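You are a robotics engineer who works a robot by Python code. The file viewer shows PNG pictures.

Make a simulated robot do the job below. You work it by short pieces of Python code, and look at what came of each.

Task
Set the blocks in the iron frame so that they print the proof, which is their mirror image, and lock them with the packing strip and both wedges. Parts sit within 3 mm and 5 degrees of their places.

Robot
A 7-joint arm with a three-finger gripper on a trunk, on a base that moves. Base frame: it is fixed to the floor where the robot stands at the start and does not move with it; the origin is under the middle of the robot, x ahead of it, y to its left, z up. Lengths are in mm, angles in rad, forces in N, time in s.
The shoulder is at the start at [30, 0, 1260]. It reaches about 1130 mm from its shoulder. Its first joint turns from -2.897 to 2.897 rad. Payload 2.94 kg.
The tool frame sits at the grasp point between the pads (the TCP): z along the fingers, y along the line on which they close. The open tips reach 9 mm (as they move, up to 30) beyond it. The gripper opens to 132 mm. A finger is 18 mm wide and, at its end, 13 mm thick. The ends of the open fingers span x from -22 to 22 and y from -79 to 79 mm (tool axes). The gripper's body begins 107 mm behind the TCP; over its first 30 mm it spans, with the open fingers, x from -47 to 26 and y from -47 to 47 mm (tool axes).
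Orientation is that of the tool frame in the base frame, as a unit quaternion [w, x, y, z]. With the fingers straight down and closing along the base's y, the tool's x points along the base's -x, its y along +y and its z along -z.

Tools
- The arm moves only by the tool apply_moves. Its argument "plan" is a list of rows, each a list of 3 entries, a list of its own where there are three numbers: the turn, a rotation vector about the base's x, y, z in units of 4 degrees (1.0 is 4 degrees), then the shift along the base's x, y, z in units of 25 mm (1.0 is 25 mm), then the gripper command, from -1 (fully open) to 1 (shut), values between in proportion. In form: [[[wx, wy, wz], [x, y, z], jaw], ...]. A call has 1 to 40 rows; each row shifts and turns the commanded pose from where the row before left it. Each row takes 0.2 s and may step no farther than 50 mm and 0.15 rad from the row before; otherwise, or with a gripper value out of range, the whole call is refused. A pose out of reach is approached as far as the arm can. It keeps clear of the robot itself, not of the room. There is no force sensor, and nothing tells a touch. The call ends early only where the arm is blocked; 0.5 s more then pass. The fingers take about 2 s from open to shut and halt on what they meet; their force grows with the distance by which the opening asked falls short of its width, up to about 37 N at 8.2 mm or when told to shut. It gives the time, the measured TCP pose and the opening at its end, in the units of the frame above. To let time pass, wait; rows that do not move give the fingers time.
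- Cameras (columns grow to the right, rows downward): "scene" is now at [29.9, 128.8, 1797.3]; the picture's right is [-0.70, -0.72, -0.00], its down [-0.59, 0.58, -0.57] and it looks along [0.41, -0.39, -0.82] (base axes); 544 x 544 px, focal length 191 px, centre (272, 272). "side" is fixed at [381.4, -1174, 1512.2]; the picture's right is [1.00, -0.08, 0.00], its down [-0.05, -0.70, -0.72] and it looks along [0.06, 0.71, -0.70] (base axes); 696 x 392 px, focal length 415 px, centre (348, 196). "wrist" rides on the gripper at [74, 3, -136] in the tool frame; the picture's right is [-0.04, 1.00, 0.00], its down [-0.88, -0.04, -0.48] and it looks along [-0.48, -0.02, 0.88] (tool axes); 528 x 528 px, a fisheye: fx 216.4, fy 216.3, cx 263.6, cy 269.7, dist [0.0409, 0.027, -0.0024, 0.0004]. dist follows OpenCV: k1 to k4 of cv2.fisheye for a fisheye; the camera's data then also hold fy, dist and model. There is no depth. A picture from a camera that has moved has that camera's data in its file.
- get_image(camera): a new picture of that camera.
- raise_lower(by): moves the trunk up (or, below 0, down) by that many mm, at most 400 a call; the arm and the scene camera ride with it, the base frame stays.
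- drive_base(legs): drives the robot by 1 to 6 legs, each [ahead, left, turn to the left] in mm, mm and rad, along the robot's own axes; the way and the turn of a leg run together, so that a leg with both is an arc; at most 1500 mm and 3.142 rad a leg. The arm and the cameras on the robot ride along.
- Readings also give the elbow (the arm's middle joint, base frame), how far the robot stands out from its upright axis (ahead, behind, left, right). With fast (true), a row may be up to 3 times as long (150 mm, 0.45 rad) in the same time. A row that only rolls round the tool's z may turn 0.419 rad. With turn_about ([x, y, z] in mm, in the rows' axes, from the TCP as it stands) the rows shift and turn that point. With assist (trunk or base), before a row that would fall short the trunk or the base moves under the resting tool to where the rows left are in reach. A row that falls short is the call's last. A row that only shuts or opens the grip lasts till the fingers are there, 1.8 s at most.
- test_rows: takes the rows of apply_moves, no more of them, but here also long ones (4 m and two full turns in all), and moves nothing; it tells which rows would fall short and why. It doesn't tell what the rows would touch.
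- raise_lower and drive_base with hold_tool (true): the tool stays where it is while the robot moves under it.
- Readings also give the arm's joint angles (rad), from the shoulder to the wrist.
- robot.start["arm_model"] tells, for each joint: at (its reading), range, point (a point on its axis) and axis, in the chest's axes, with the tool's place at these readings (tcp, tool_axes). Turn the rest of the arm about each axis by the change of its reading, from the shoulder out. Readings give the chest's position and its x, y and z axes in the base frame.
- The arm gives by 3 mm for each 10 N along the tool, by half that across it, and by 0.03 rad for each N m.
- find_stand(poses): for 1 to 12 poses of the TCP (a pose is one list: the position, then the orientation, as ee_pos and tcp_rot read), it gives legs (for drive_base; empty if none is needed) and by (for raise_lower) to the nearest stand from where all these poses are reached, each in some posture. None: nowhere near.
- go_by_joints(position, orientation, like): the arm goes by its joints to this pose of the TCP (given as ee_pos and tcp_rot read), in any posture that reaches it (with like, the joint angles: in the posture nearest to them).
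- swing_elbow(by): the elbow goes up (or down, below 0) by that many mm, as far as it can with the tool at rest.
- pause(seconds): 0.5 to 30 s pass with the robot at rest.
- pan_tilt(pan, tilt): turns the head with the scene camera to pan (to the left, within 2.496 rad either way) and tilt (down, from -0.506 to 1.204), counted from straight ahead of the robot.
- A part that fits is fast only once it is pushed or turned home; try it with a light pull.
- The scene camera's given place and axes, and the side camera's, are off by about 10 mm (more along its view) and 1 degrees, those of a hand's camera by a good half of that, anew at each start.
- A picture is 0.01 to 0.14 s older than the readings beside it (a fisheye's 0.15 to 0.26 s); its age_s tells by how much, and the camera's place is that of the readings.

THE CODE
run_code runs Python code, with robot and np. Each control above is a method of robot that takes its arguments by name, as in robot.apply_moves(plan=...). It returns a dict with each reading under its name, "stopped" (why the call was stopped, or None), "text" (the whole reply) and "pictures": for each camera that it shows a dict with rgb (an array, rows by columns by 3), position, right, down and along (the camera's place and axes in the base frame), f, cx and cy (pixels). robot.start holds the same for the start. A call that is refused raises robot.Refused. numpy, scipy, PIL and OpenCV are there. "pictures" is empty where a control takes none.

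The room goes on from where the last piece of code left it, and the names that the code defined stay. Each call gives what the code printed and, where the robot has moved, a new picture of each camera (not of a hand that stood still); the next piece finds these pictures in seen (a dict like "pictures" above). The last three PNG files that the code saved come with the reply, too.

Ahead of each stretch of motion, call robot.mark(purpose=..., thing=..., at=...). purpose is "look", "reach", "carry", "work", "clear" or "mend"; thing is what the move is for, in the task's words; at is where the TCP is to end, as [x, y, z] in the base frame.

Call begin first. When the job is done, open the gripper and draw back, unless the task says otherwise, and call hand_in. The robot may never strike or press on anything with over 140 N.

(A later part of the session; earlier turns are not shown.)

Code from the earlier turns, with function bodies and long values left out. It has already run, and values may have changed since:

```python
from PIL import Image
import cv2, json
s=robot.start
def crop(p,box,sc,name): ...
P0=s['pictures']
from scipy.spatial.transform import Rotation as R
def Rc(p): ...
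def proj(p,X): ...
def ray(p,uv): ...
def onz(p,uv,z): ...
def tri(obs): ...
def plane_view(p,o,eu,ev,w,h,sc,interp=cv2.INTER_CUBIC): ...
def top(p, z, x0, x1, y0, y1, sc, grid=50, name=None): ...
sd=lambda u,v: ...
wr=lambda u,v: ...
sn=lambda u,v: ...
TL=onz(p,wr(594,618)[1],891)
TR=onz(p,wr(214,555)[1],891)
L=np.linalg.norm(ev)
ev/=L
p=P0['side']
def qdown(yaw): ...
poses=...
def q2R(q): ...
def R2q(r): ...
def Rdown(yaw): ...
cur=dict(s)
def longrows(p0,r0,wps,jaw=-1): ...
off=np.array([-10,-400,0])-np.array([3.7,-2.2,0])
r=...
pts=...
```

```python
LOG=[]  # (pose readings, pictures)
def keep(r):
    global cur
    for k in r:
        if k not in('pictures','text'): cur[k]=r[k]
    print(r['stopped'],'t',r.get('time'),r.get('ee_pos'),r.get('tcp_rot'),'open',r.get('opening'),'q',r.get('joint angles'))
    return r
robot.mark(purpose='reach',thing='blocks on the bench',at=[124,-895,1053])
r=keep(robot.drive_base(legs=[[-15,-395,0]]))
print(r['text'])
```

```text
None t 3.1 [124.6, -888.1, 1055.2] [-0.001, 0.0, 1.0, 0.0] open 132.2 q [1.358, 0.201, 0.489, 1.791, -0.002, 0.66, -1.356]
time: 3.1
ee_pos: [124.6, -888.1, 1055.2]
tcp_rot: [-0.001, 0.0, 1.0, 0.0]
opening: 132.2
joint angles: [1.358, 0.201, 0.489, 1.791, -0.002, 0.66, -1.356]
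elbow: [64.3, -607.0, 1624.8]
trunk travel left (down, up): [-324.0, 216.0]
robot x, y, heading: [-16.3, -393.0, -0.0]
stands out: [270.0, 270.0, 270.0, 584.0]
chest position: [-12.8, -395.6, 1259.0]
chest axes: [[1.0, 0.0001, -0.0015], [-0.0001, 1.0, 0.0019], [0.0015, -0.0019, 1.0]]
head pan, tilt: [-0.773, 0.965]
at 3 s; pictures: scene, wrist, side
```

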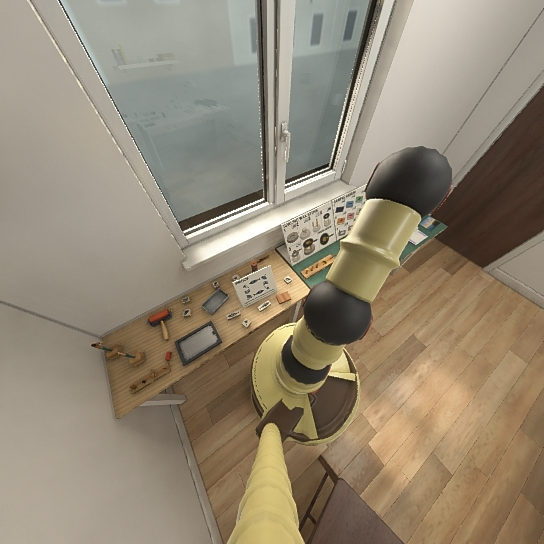

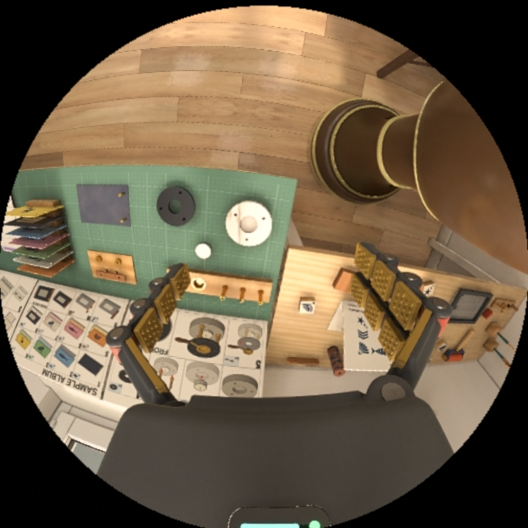

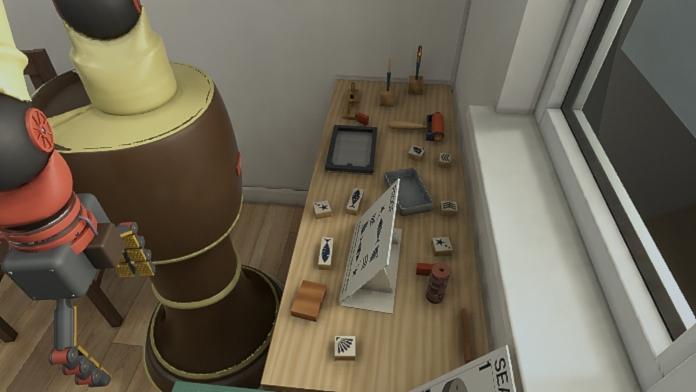

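```python
from scipy.spatial.transform import Slerp
from scipy.ndimage import gaussian_filter1d
P1=dict(seen)
SHOTS=[dict(pic=P0['wrist'],p=np.array(s['ee_pos']),r=q2R(s['tcp_rot']),op=132.2),dict(pic=P1['wrist'],p=np.array(cur['ee_pos']),r=q2R(cur['tcp_rot']),op=132.2)]
SIDE=[P0['side'],P1['side']]
cmd=dict(p=np.array(cur['ee_pos'],float),r=q2R(cur['tcp_rot']),j=-1.0)
def jaw(w): return float(np.clip(1-2*w/132.2,-1,1))
def mkpath(wps,v=42.,w=0.13,blend=25.,acc=14.,vend=None):
    """wps: (pos, rot or None, jaw or None). returns list of (p,r,j) per row"""
    P=[cmd['p']];Rs=[cmd['r']];J=[cmd['j']]
    for a in wps:
        P.append(np.array(a[0],float));Rs.append(a[1] if len(a)>1 and a[1] is not None else Rs[-1]);J.append(a[2] if len(a)>2 and a[2] is not None else J[-1])
    k=v/w
    L=[max(np.linalg.norm(P[i+1]-P[i]),k*(Rs[i+1]*Rs[i].inv()).magnitude(),1e-3) for i in range(len(P)-1)]
    S=np.r_[0,np.cumsum(L)]; n=max(int(S[-1]/0.5),4); t=np.linspace(0,S[-1],n); ds=t[1]
    PP=np.stack([np.interp(t,S,np.array(P)[:,i]) for i in range(3)],1); JJ=np.interp(t,S,J)
    Q=Slerp(S,R.concatenate(Rs))(np.clip(t,0,S[-1])).as_quat()
    for i in range(1,n):
        if Q[i]@Q[i-1]<0: Q[i]*=-1
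    if len(wps)>1 and blend>0:
        def sm(A):
            m=min(int(blend/ds),n-1)
            if m<2: return A
            B=np.concatenate([2*A[0]-A[m:0:-1],A,2*A[-1]-A[-2:-m-2:-1]])
            ker=np.hanning(2*m+1);ker/=ker.sum()
            return np.stack([np.convolve(B[:,i],ker,'valid') for i in range(A.shape[1])],1)
        PP=sm(PP);Q=sm(Q)
    # speed profile
    ve=vend if vend is not None else acc*0.4
    vv=np.minimum(v,np.minimum(np.sqrt((acc*.6)**2+2*acc*t),np.sqrt(ve**2+2*acc*0.6*(S[-1]-t))))
    T=np.r_[0,np.cumsum(ds/vv[1:])]; N=int(np.ceil(T[-1])); tt=np.linspace(0,T[-1],N+1)[1:]
    out=[]
    for x in tt:
        f=np.interp(x,T,np.arange(n)); i=min(int(f),n-2); a=f-i
        out.append((PP[i]*(1-a)+PP[i+1]*a,R.from_quat(Q[i]*(1-a)+Q[i+1]*a),float(JJ[i]*(1-a)+JJ[i+1]*a)))
    out[-1]=(P[-1],Rs[-1],J[-1])
    return out
def torows(path):
    p0,r0=cmd['p'],cmd['r'];rows=[]
    for p,r,j in path:
        rows.append([[float(x) for x in (r*r0.inv()).as_rotvec(degrees=True)/4],[float(x) for x in (p-p0)/25],float(j)]);p0,r0=p,r
    return rows
def run(path,test=True):
    while path:
        part,path=path[:40],path[40:]
        rows=torows(part)
        if test:
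            t=robot.test_rows(plan=rows)['text']
            if 'every row is in reach' not in t: print('TEST:',t); return None
        r=keep(robot.apply_moves(plan=rows))
        cmd['p'],cmd['r'],cmd['j']=part[-1]
        e=np.array(cur['ee_pos'])-cmd['p']; er=(q2R(cur['tcp_rot'])*cmd['r'].inv()).as_rotvec(degrees=True)
        print('  rows',len(rows),'err',e.round(1),er.round(2))
        if r['stopped']: print(r['text']); return r
    return r
def go(wps,**k): return run(mkpath(wps,**k))
def shot():
    r=robot.get_image(camera='wrist'); 
    for k in r:
        if k not in('pictures','text'): cur[k]=r[k]
    d=dict(pic=r['pictures']['wrist'],p=np.array(cur['ee_pos']),r=q2R(cur['tcp_rot']),op=cur['opening']); SHOTS.append(d); print('shot',len(SHOTS)-1); return d
robot.mark(purpose='look',thing='proof',at=[375,-575,815])
go([((300,-740,950),Rdown(-8)),((375,-575,815),Rdown(-12))],blend=120)
d=shot()
p=d['pic']
print(robot.get_image(camera='wrist').keys())
eu=(TR-TL)/np.linalg.norm(TR-TL)
im=plane_view(p,TL-10*eu-10*ev,eu,ev,270,L+30,5) if False else plane_view(p,TL-15*eu-15*ev,eu,ev,275,215,5)
Image.fromarray(im).save('c.png')
```

```text
None t 7.3 [372.8, -578.1, 815.5] [-0.001, 0.104, 0.995, 0.0] open 132.2 q [0.48, 0.442, 0.808, 1.805, 0.005, 0.086, -0.278]
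  rows 15 err [-2.2 -3.1  0.5] [0.01 0.11 0.07]
shot 2
dict_keys(['stopped', 'text', 'taken', 'pictures'])
at 7 s; pictures: scene, wrist, side, c.png
```

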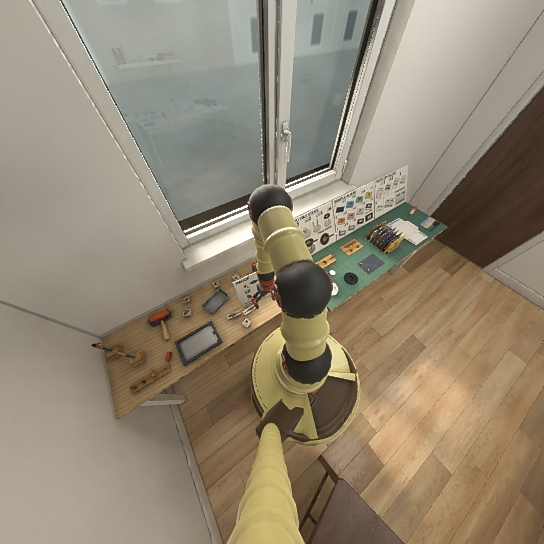

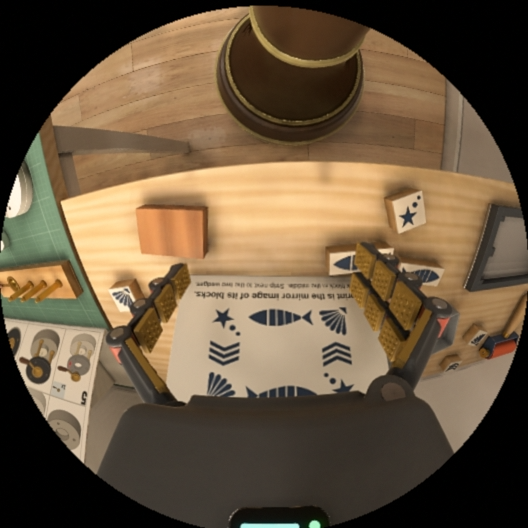

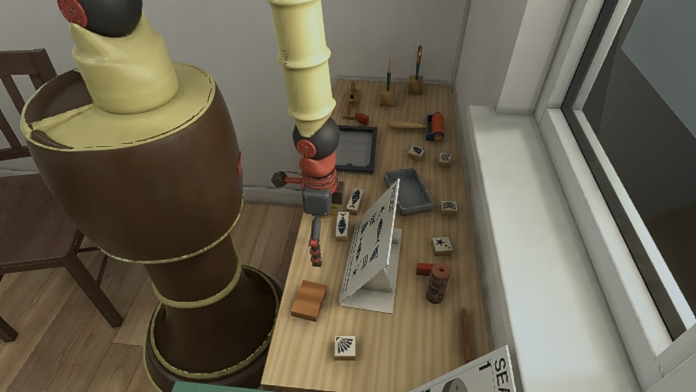

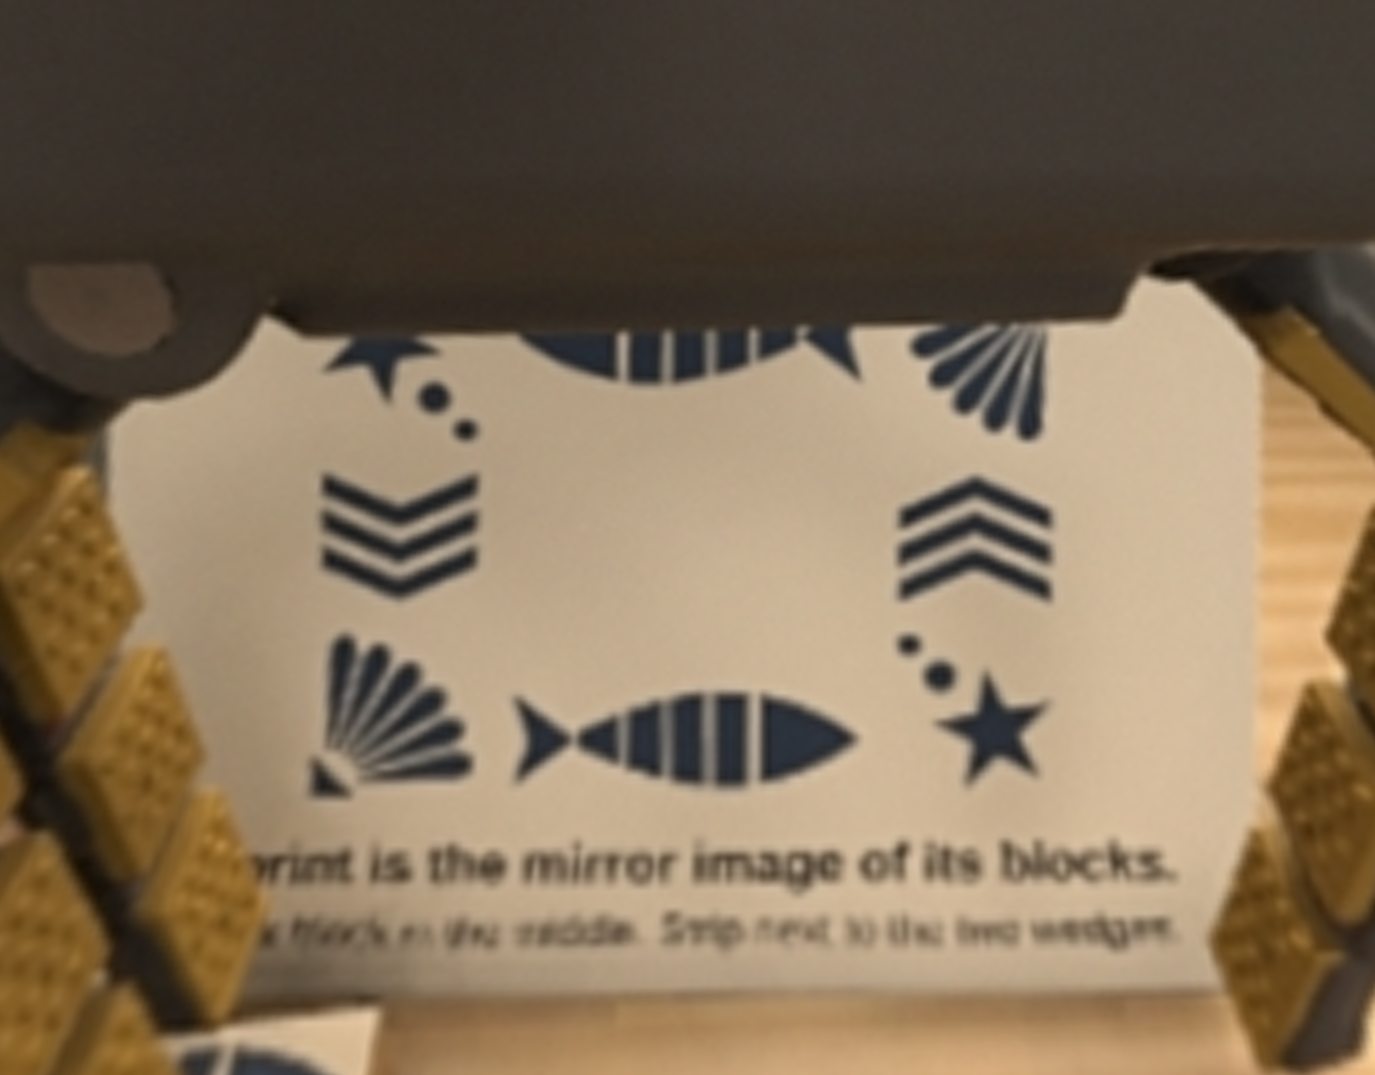

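```python
P2=dict(seen); SIDE.append(P2['side'])
a=Image.fromarray(P1['side']['rgb']).crop((270,160,400,330)).resize((780,1020),Image.BICUBIC)
b=Image.fromarray(P2['side']['rgb']).crop((270,160,400,330)).resize((780,1020),Image.BICUBIC)
Image.fromarray(np.hstack([np.array(a),np.array(b)])).save('a.png')
crop(P2['wrist'],(100,150,528,400),3.5,'b.png')
top(P2['wrist'],748,250,560,-880,-60,1.9,name='c.png')
T=lambda X:np.array(cur['ee_pos'])+q2R(cur['tcp_rot']).apply(X)
for X in [(0,-72,9),(0,72,9),(74,3,-136)]: print(T(X).round(),proj(P2['side'],T(X)).round(1))
print({k:v for k,v in cur.items() if k!='arm_model'})
```

```text
[ 358. -649.  807.] [317.2 264. ]
[ 388. -508.  806.] [328.5 214.2]
[ 301. -560.  952.] [283.9 185.6]
{'stopped': None, 'text': 'time: 0.0\nee_pos: [137.8, -497.6, 1053.1]\ntcp_rot: [-0.001, 0.0, 1.0, 0.001]\nopening: 132.2\njoint angles: [1.36, 0.204, 0.489, 1.789, 0.0, 0.658, -1.36]\nelbow: [76.2, -216.8, 1627.0]\ntrunk travel left (down, up): [-324.0, 216.0]\nrobot x, y, heading: [3.7, -2.2, 0.003]\nstands out: [270.0, 270.0, 270.0, 587.0]\nchest position: [1.2, -3.8, 1257.2]\nchest axes: [[1.0, 0.0, -0.0013], [0.0, 1.0, 0.0028], [0.0013, -0.0028, 1.0]]\nhead pan, tilt: [-0.773, 0.965]', 'time': 7.3, 'ee_pos': [372.8, -578.1, 815.5], 'tcp_rot': [-0.001, 0.104, 0.995, 0.0], 'opening': 132.2, 'joint angles': [0.48, 0.442, 0.808, 1.805, 0.005, 0.086, -0.278], 'elbow': [300.7, -542.2, 1493.3], 'trunk travel left (down, up)': [-324.0, 216.0], 'robot x, y, heading': [-16.2, -392.7, -0.0], 'stands out': [446.0, 270.0, 270.0, 272.0], 'chest position': [-8.9, -394.4, 1259.3], 'chest axes': [[1.0, 0.0002, -0.0039], [-0.0002, 1.0, 0.0009], [0.0039, -0.0009, 1.0]], 'head pan, tilt': [-0.773, 0.965], 'pictures': {'scene': {'position': array([  29.9,  128.8, 1797.3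]), 'right': array([-0.6979, -0.7162, -0.0011]), 'down': array([-0.5898,  0.5755, -0.5665]), 'along': array([ 0.4064, -0.3947, -0.8241]), 'f': 190.8, 'cx': 272.0, 'cy': 272.0, 'age_s': 0.039, 'rgb': array([[[158, 152, 141],
        [158, 151, 142],
        [157, 151, 142],
        ...,
        [166, 160, 149],
        [164, 157, 147],
        [167, 159, 150]],

       [[157, 150, 141],
        [158, 151, 142],
        [157, 151, 141],
        ...,
        [164, 157, 147],
        [165, 158, 148],
        [165, 157, 148]],

       [[156, 150, 140],
        [158, 151, 141],
        [157, 150, 140],
        ...,
        [166, 158, 148],
        [165, 157, 147],
        [165, 158, 148]],

       ...,

       [[182, 172, 159],
        [181, 171, 158],
        [181, 171, 158],
        ...,
        [122, 103,  83],
        [118, 101,  82],
        [117, 101,  82]],

       [[180, 171, 158],
        [180, 170, 157],
        [181, 171, 158],
        ...,
        [116,  94,  70],
        [120,  99,  77],
        [119, 101,  80]],

       [[181, 171, 159],
        [180, 171, 158],
        [181, 172, 159],
        ...,
        [118,  94,  68],
        [119,  96,  70],
        [112,  91,  65]]], shape=(544, 544, 3), dtype=uint8)}, 'wrist': {'position': array([  66.3, -494.9, 1190.3]), 'right': array([4.380e-02, 9.991e-01, 4.000e-04]), 'down': array([ 0.8796, -0.0387,  0.4742]), 'along': array([ 0.4737, -0.0205, -0.8804]), 'f': 216.4, 'cx': 263.6, 'cy': 269.7, 'fy': 216.3, 'dist': array([ 0.0409,  0.027 , -0.0024,  0.0004]), 'model': 'fisheye', 'age_s': 0.224, 'rgb': array([[[0, 1, 0],
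        [0, 0, 0],
        [1, 1, 0],
        ...,
        [2, 0, 1],
        [1, 0, 0],
        [1, 0, 0]],

       [[0, 0, 0],
        [0, 1, 0],
        [0, 0, 0],
        ...,
        [0, 0, 0],
        [0, 0, 1],
        [0, 0, 0]],

       [[0, 0, 0],
        [0, 0, 0],
        [0, 0, 0],
        ...,
        [0, 0, 0],
        [0, 0, 0],
        [0, 0, 0]],

       ...,

       [[0, 2, 0],
        [0, 1, 1],
        [1, 0, 0],
        ...,
        [0, 0, 0],
        [1, 1, 1],
        [1, 2, 1]],

       [[0, 2, 0],
        [0, 0, 0],
        [0, 0, 0],
        ...,
        [0, 0, 0],
        [0, 0, 0],
        [0, 1, 0]],

       [[0, 0, 0],
        [0, 0, 0],
        [0, 0, 0],
        ...,
        [1, 2, 1],
        [0, 0, 0],
        [1, 1, 1]]], shape=(528, 528, 3), dtype=uint8)}, 'side': {'position': array([  381.4, -1174. ,  1512.2]), 'right': array([ 0.997 , -0.0776,  0.    ]), 'down': array([-0.0541, -0.6951, -0.7169]), 'along': array([ 0.0557,  0.7147, -0.6972]), 'f': 414.9, 'cx': 348.0, 'cy': 196.0, 'age_s': 0.097, 'rgb': array([[[138, 136, 128],
        [138, 135, 127],
        [138, 135, 127],
        ...,
        [ 91,  98,  94],
        [ 92,  99,  95],
        [ 92,  99,  95]],

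       [[138, 136, 128],
        [138, 136, 128],
        [138, 137, 128],
        ...,
        [ 90,  97,  93],
        [ 90,  97,  93],
        [ 91,  98,  95]],

       [[137, 136, 128],
        [137, 136, 127],
        [137, 136, 127],
        ...,
        [ 91,  98,  94],
        [ 91,  99,  96],
        [ 90,  97,  94]],

       ...,

       [[147, 125,  91],
        [151, 129,  95],
        [154, 133,  98],
        ...,
        [139, 140, 131],
        [137, 139, 130],
        [138, 139, 131]],

       [[151, 130,  95],
        [154, 133,  98],
        [154, 133,  98],
        ...,
        [140, 140, 132],
        [139, 140, 132],
        [138, 140, 132]],

       [[155, 134,  98],
        [154, 133,  98],
        [154, 133,  98],
        ...,
        [139, 139, 131],
        [138, 140, 132],
        [138, 141, 132]]], shape=(392, 696, 3), dtype=uint8)}}, "joints allow a turn about the tool's z of": [6.109, -5.585], 'taken': ''}
at 7 s; pictures: a.png, b.png, c.png
```

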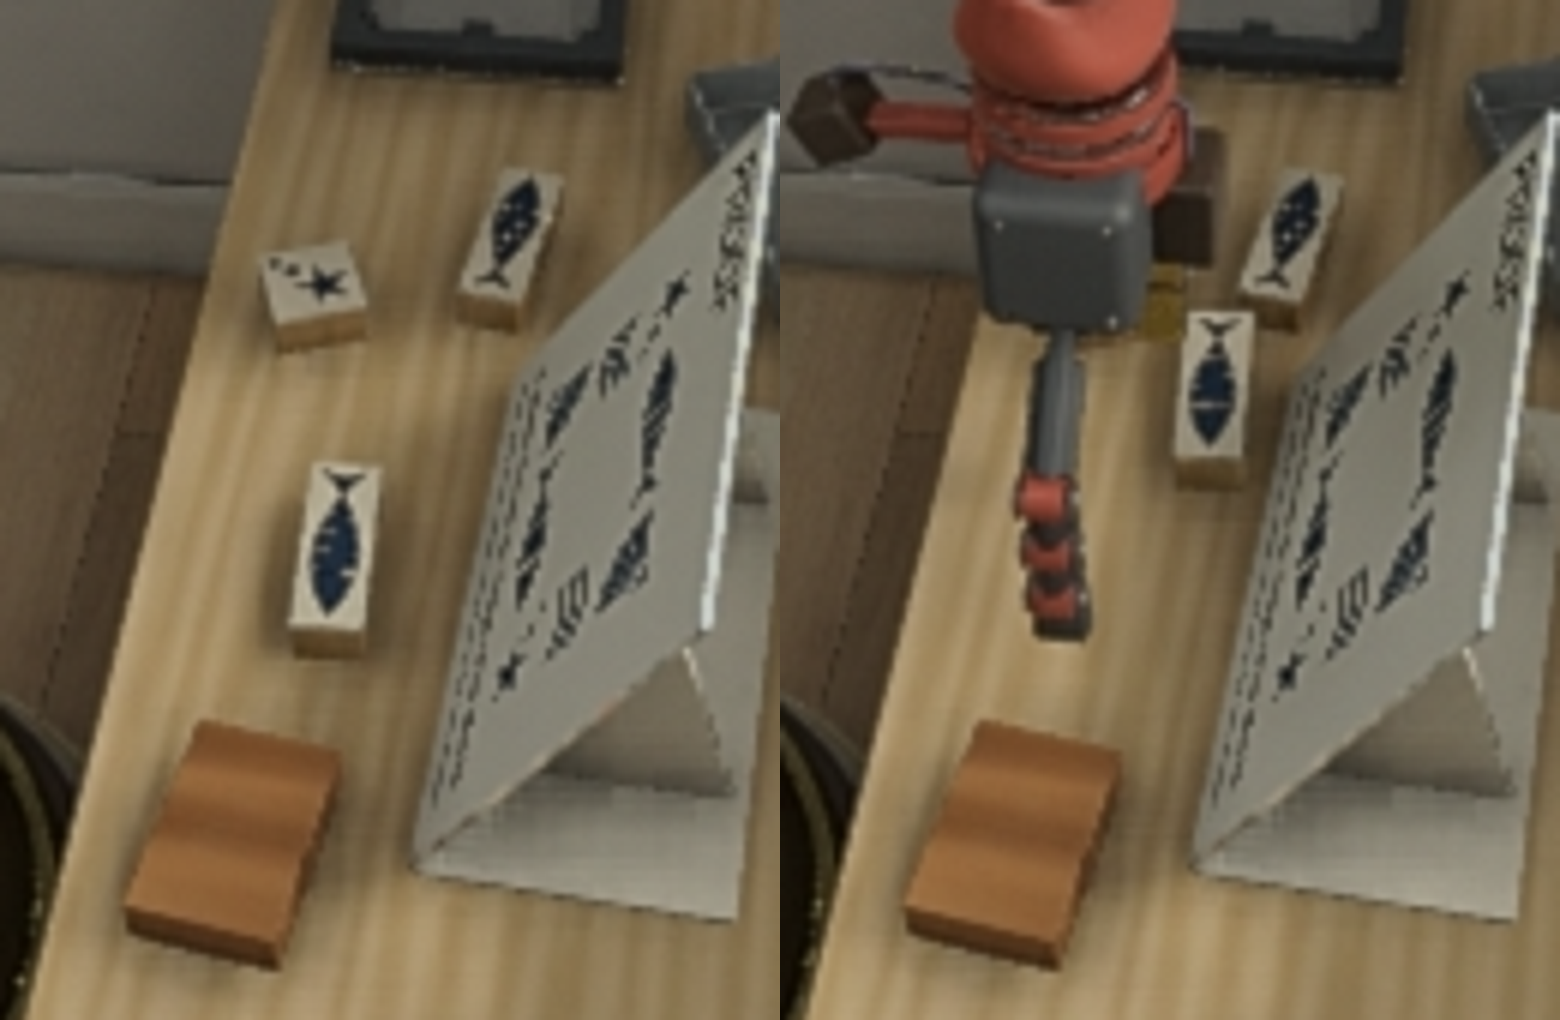

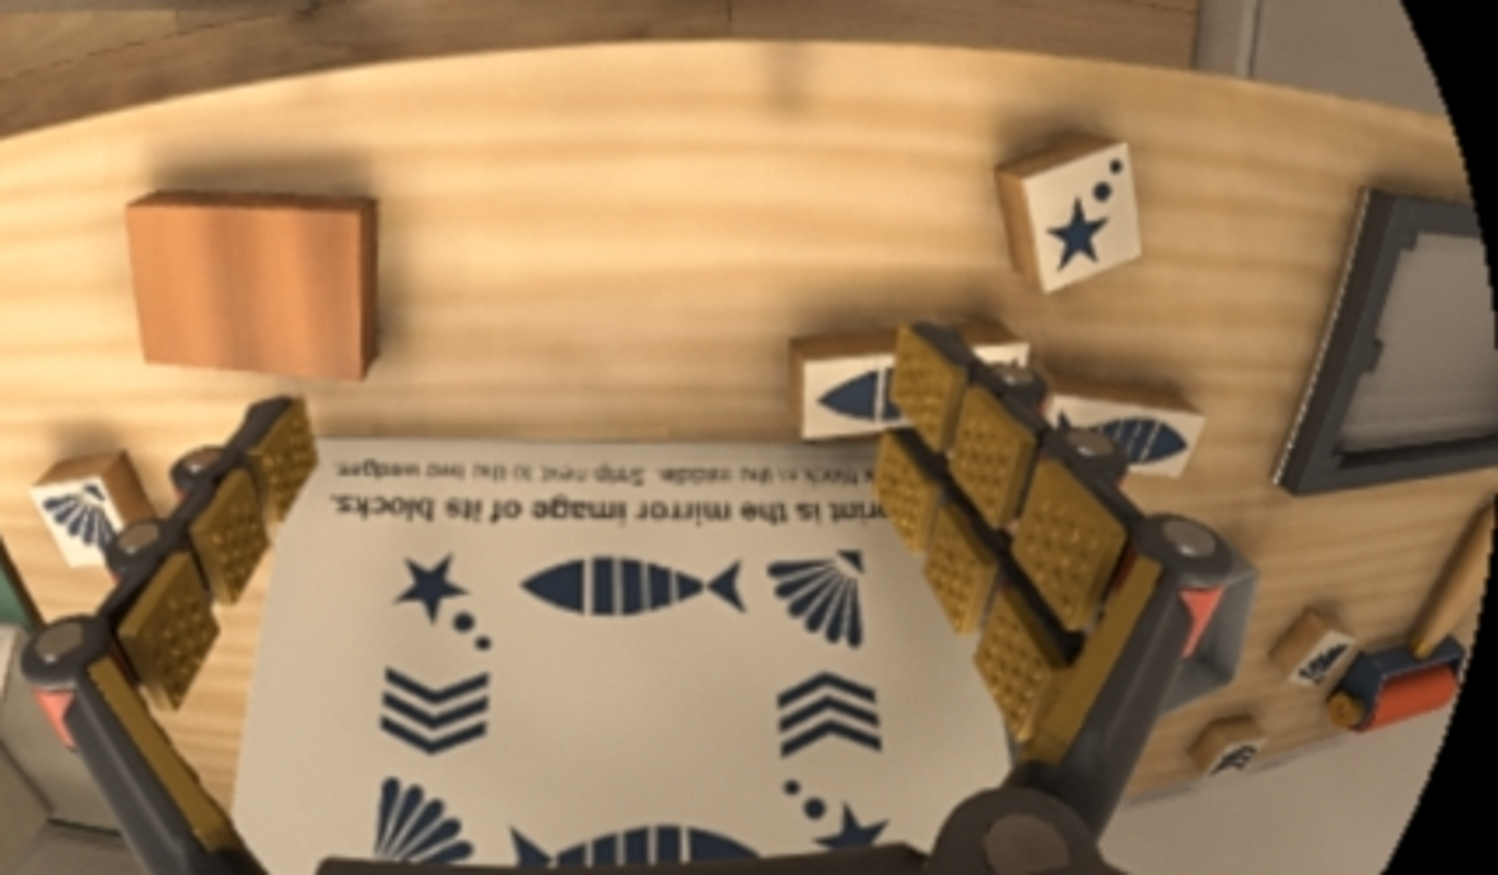

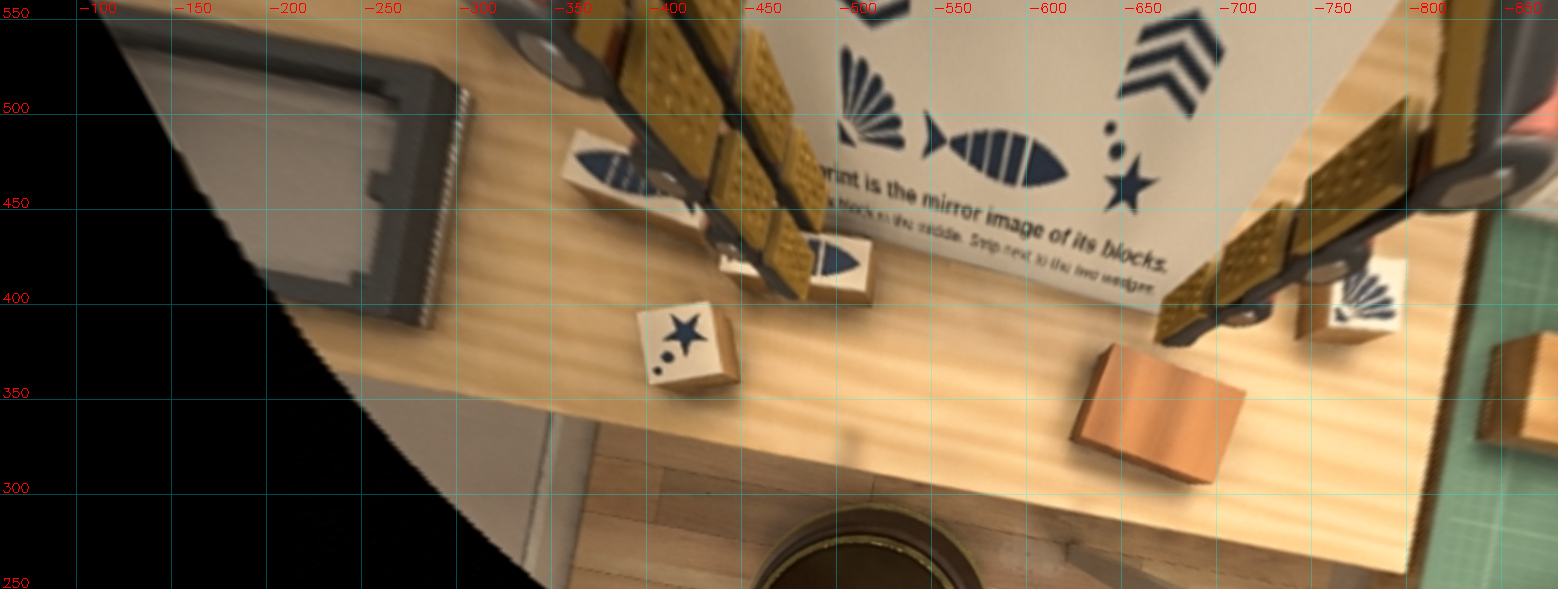

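```python
cur.pop('pictures',None);cur.pop('text',None)
robot.mark(purpose='look',thing='iron frame',at=[555,-180,797])
go([((420,-400,825),Rdown(-12)),((555,-178,797),Rdown(-10))],blend=100)
d=shot(); p=d['pic']
top(p,742,380,600,-320,-10,5,name='a.png')
top(p,750,560,800,-480,-100,4,name='b.png')
crop(p,(100,60,440,400),4,'c.png')
```

```text
None t 11.2 [553.8, -180.4, 798.6] [-0.001, 0.088, 0.996, -0.001] open 132.2 q [-0.377, 0.726, 0.625, 1.398, -0.005, 0.391, 0.557]
  rows 14 err [-1.2 -2.4  1.6] [-0.1   0.12 -0.1 ]
shot 3
at 11 s; pictures: scene, wrist, side, a.png, b.png, c.png
```

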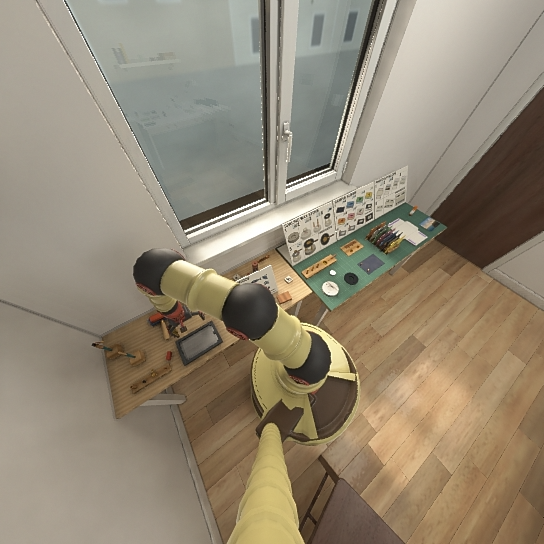

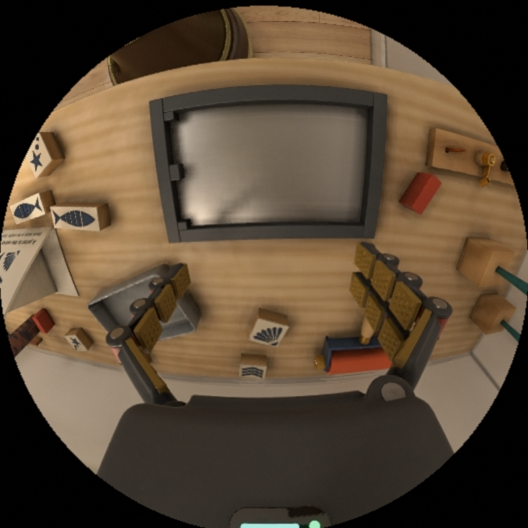

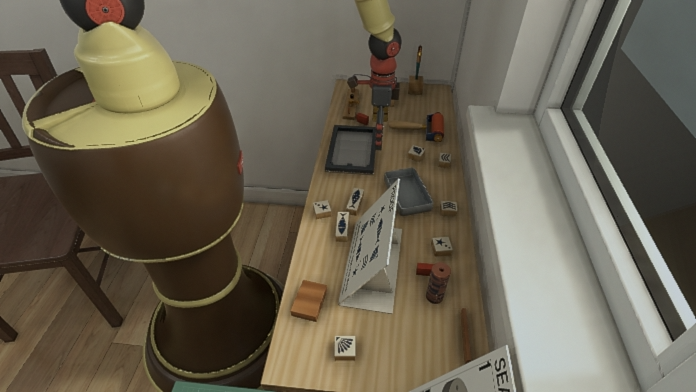

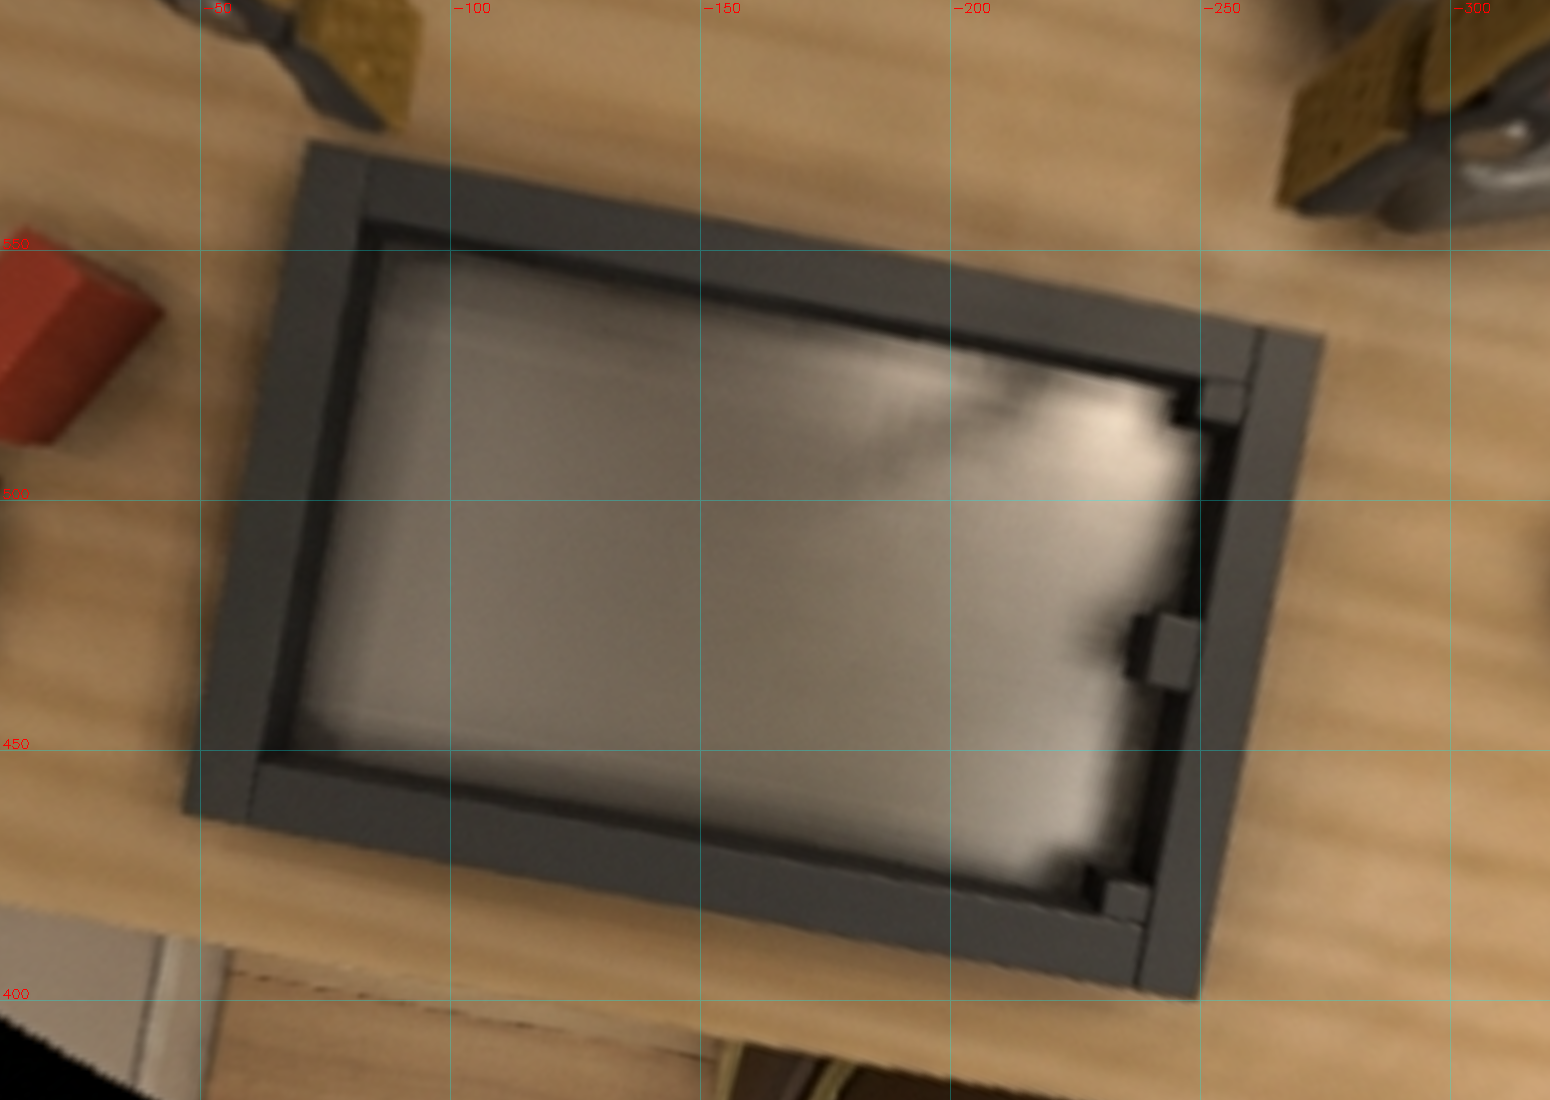

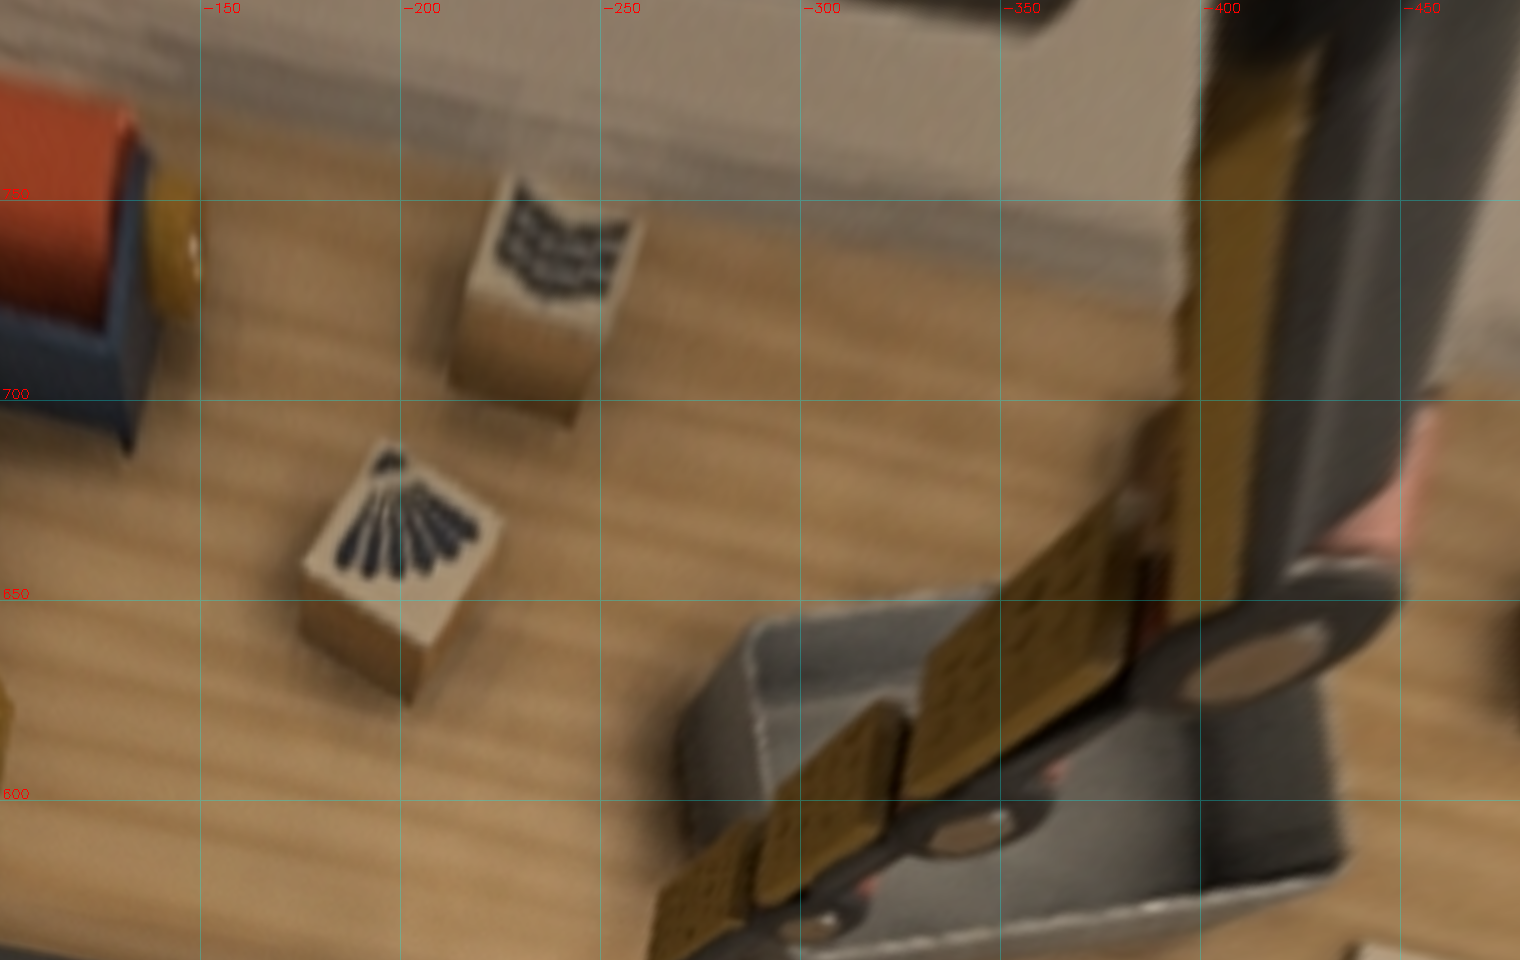

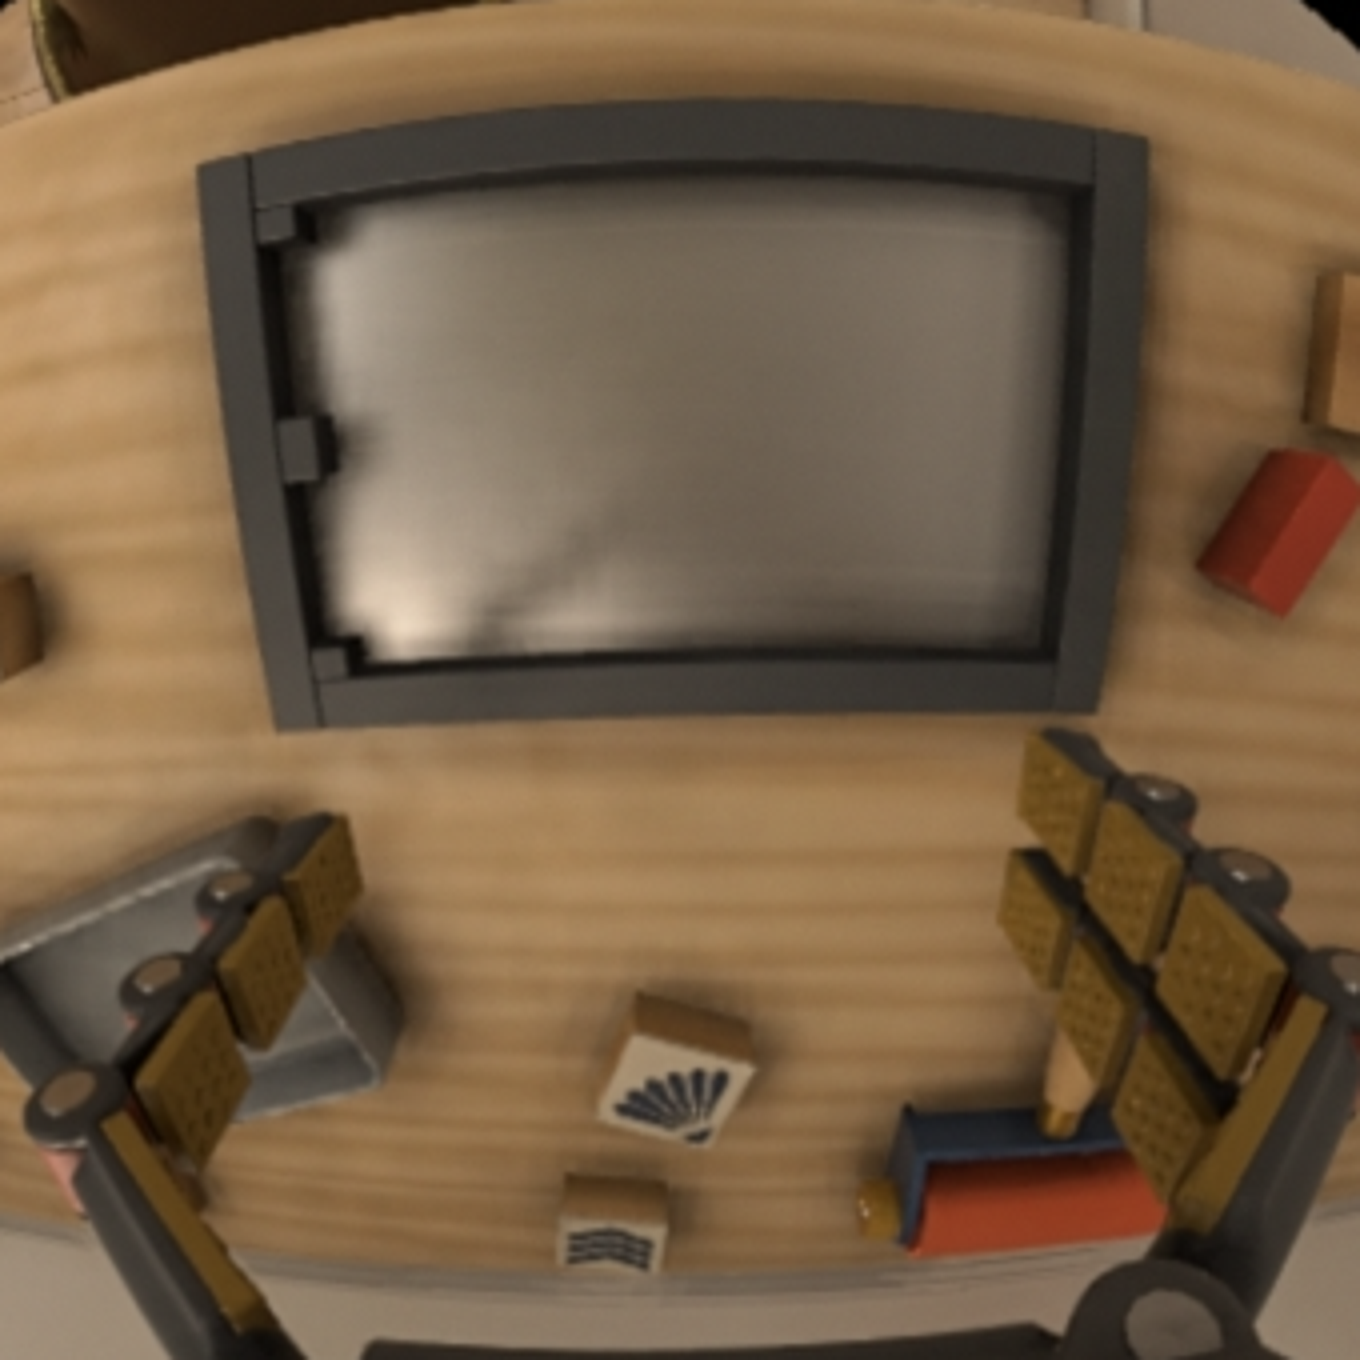

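```python
P3=dict(seen); SIDE.append(P3['side'])
def tile(specs,name,sc=8,cols=4):
    # specs: (pic,(u,v),half,label) -> zoomed crops with pixel ticks
    ims=[]
    for p,(u,v),h,lab in specs:
        u=int(round(u));v=int(round(v))
        im=np.array(Image.fromarray(p['rgb']).crop((u-h,v-h,u+h,v+h)).resize((2*h*sc,2*h*sc),Image.BICUBIC))
        cv2.putText(im,'%s %d,%d'%(lab,u-h,v-h),(3,14),0,.5,(0,255,0),1)
        ims.append(im)
    H=max(i.shape[0] for i in ims)
    out=np.zeros((H*int(np.ceil(len(ims)/cols)),H*cols,3),np.uint8)
    for k,i in enumerate(ims): out[(k//cols)*H:(k//cols)*H+i.shape[0],(k%cols)*H:(k%cols)*H+i.shape[1]]=i
    Image.fromarray(out).save(name)
W=[d['pic'] for d in SHOTS]
tile([(W[0],(303,293),25,'w0 star'),(W[2],(408,212),25,'w2 star'),(W[3],(40,155),25,'w3 star'),(P0['side'],(322,208),25,'side star'),
(W[0],(356,358),25,'w0 shell2'),(W[2],(476,340),25,'w2 shell2'),(W[3],(268,327),25,'w3 shell2'),(P0['side'],(425,155),25,'side shell2'),
(W[1],(307,304),25,'w1 shell1'),(W[2],(124,295),25,'w2 shell1'),(P0['side'],(345,348),25,'side shell1'),(W[3],(254,366),25,'w3 waveA')],'a.png')
```

```text
at 11 s; pictures: a.png
```

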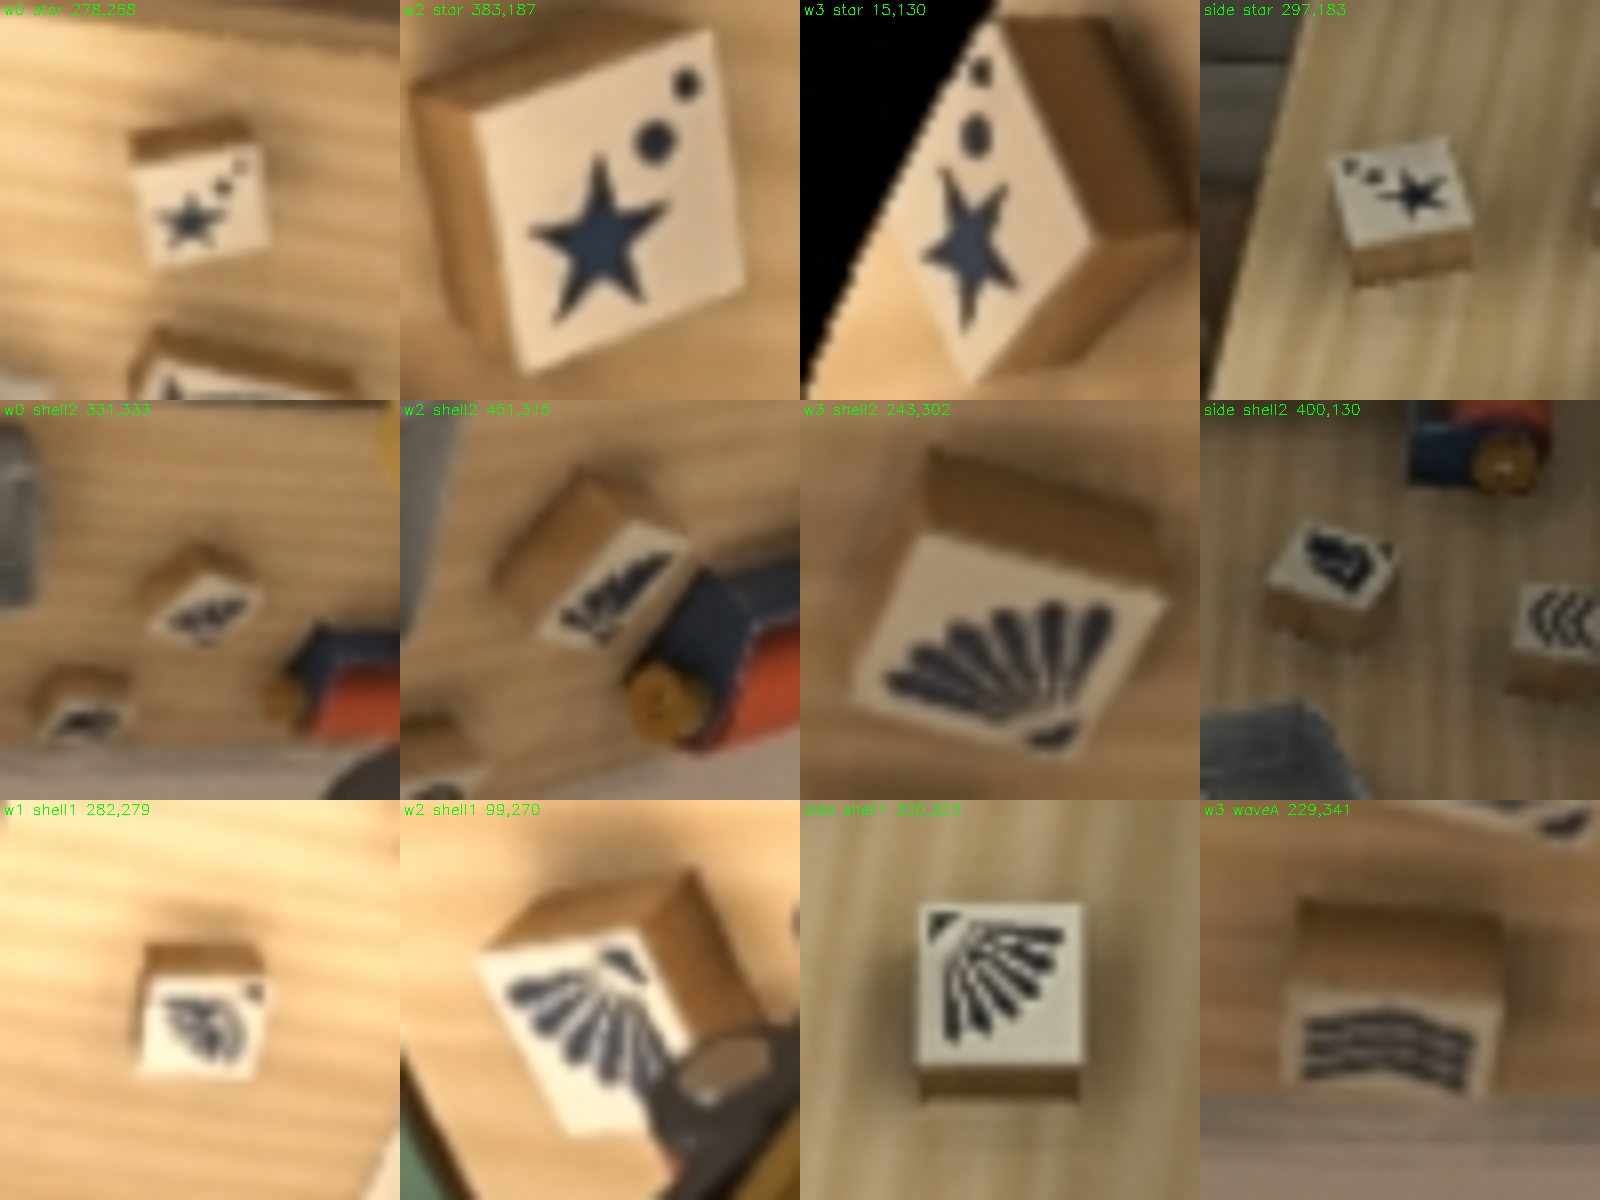

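```python
tile([(W[2],(490,218),25,'w2 frameNR'),(W[2],(478,275),25,'w2 frameFR'),(W[1],(470,305),25,'w1 frame'),(P0['side'],(352,150),25,'side frame'),
(W[0],(308,319),25,'w0 fish2'),(W[2],(425,272),25,'w2 fish2'),(W[3],(72,218),25,'w3 fish2'),(P0['side'],(355,200),25,'side fish2'),
(W[2],(155,230),25,'w2 blank'),(W[2],(190,232),25,'w2 blank'),(P0['side'],(309,300),25,'side blank'),(W[3],(421,192),25,'w3 wedge')],'a.png')
```

```text
at 11 s; pictures: a.png
```

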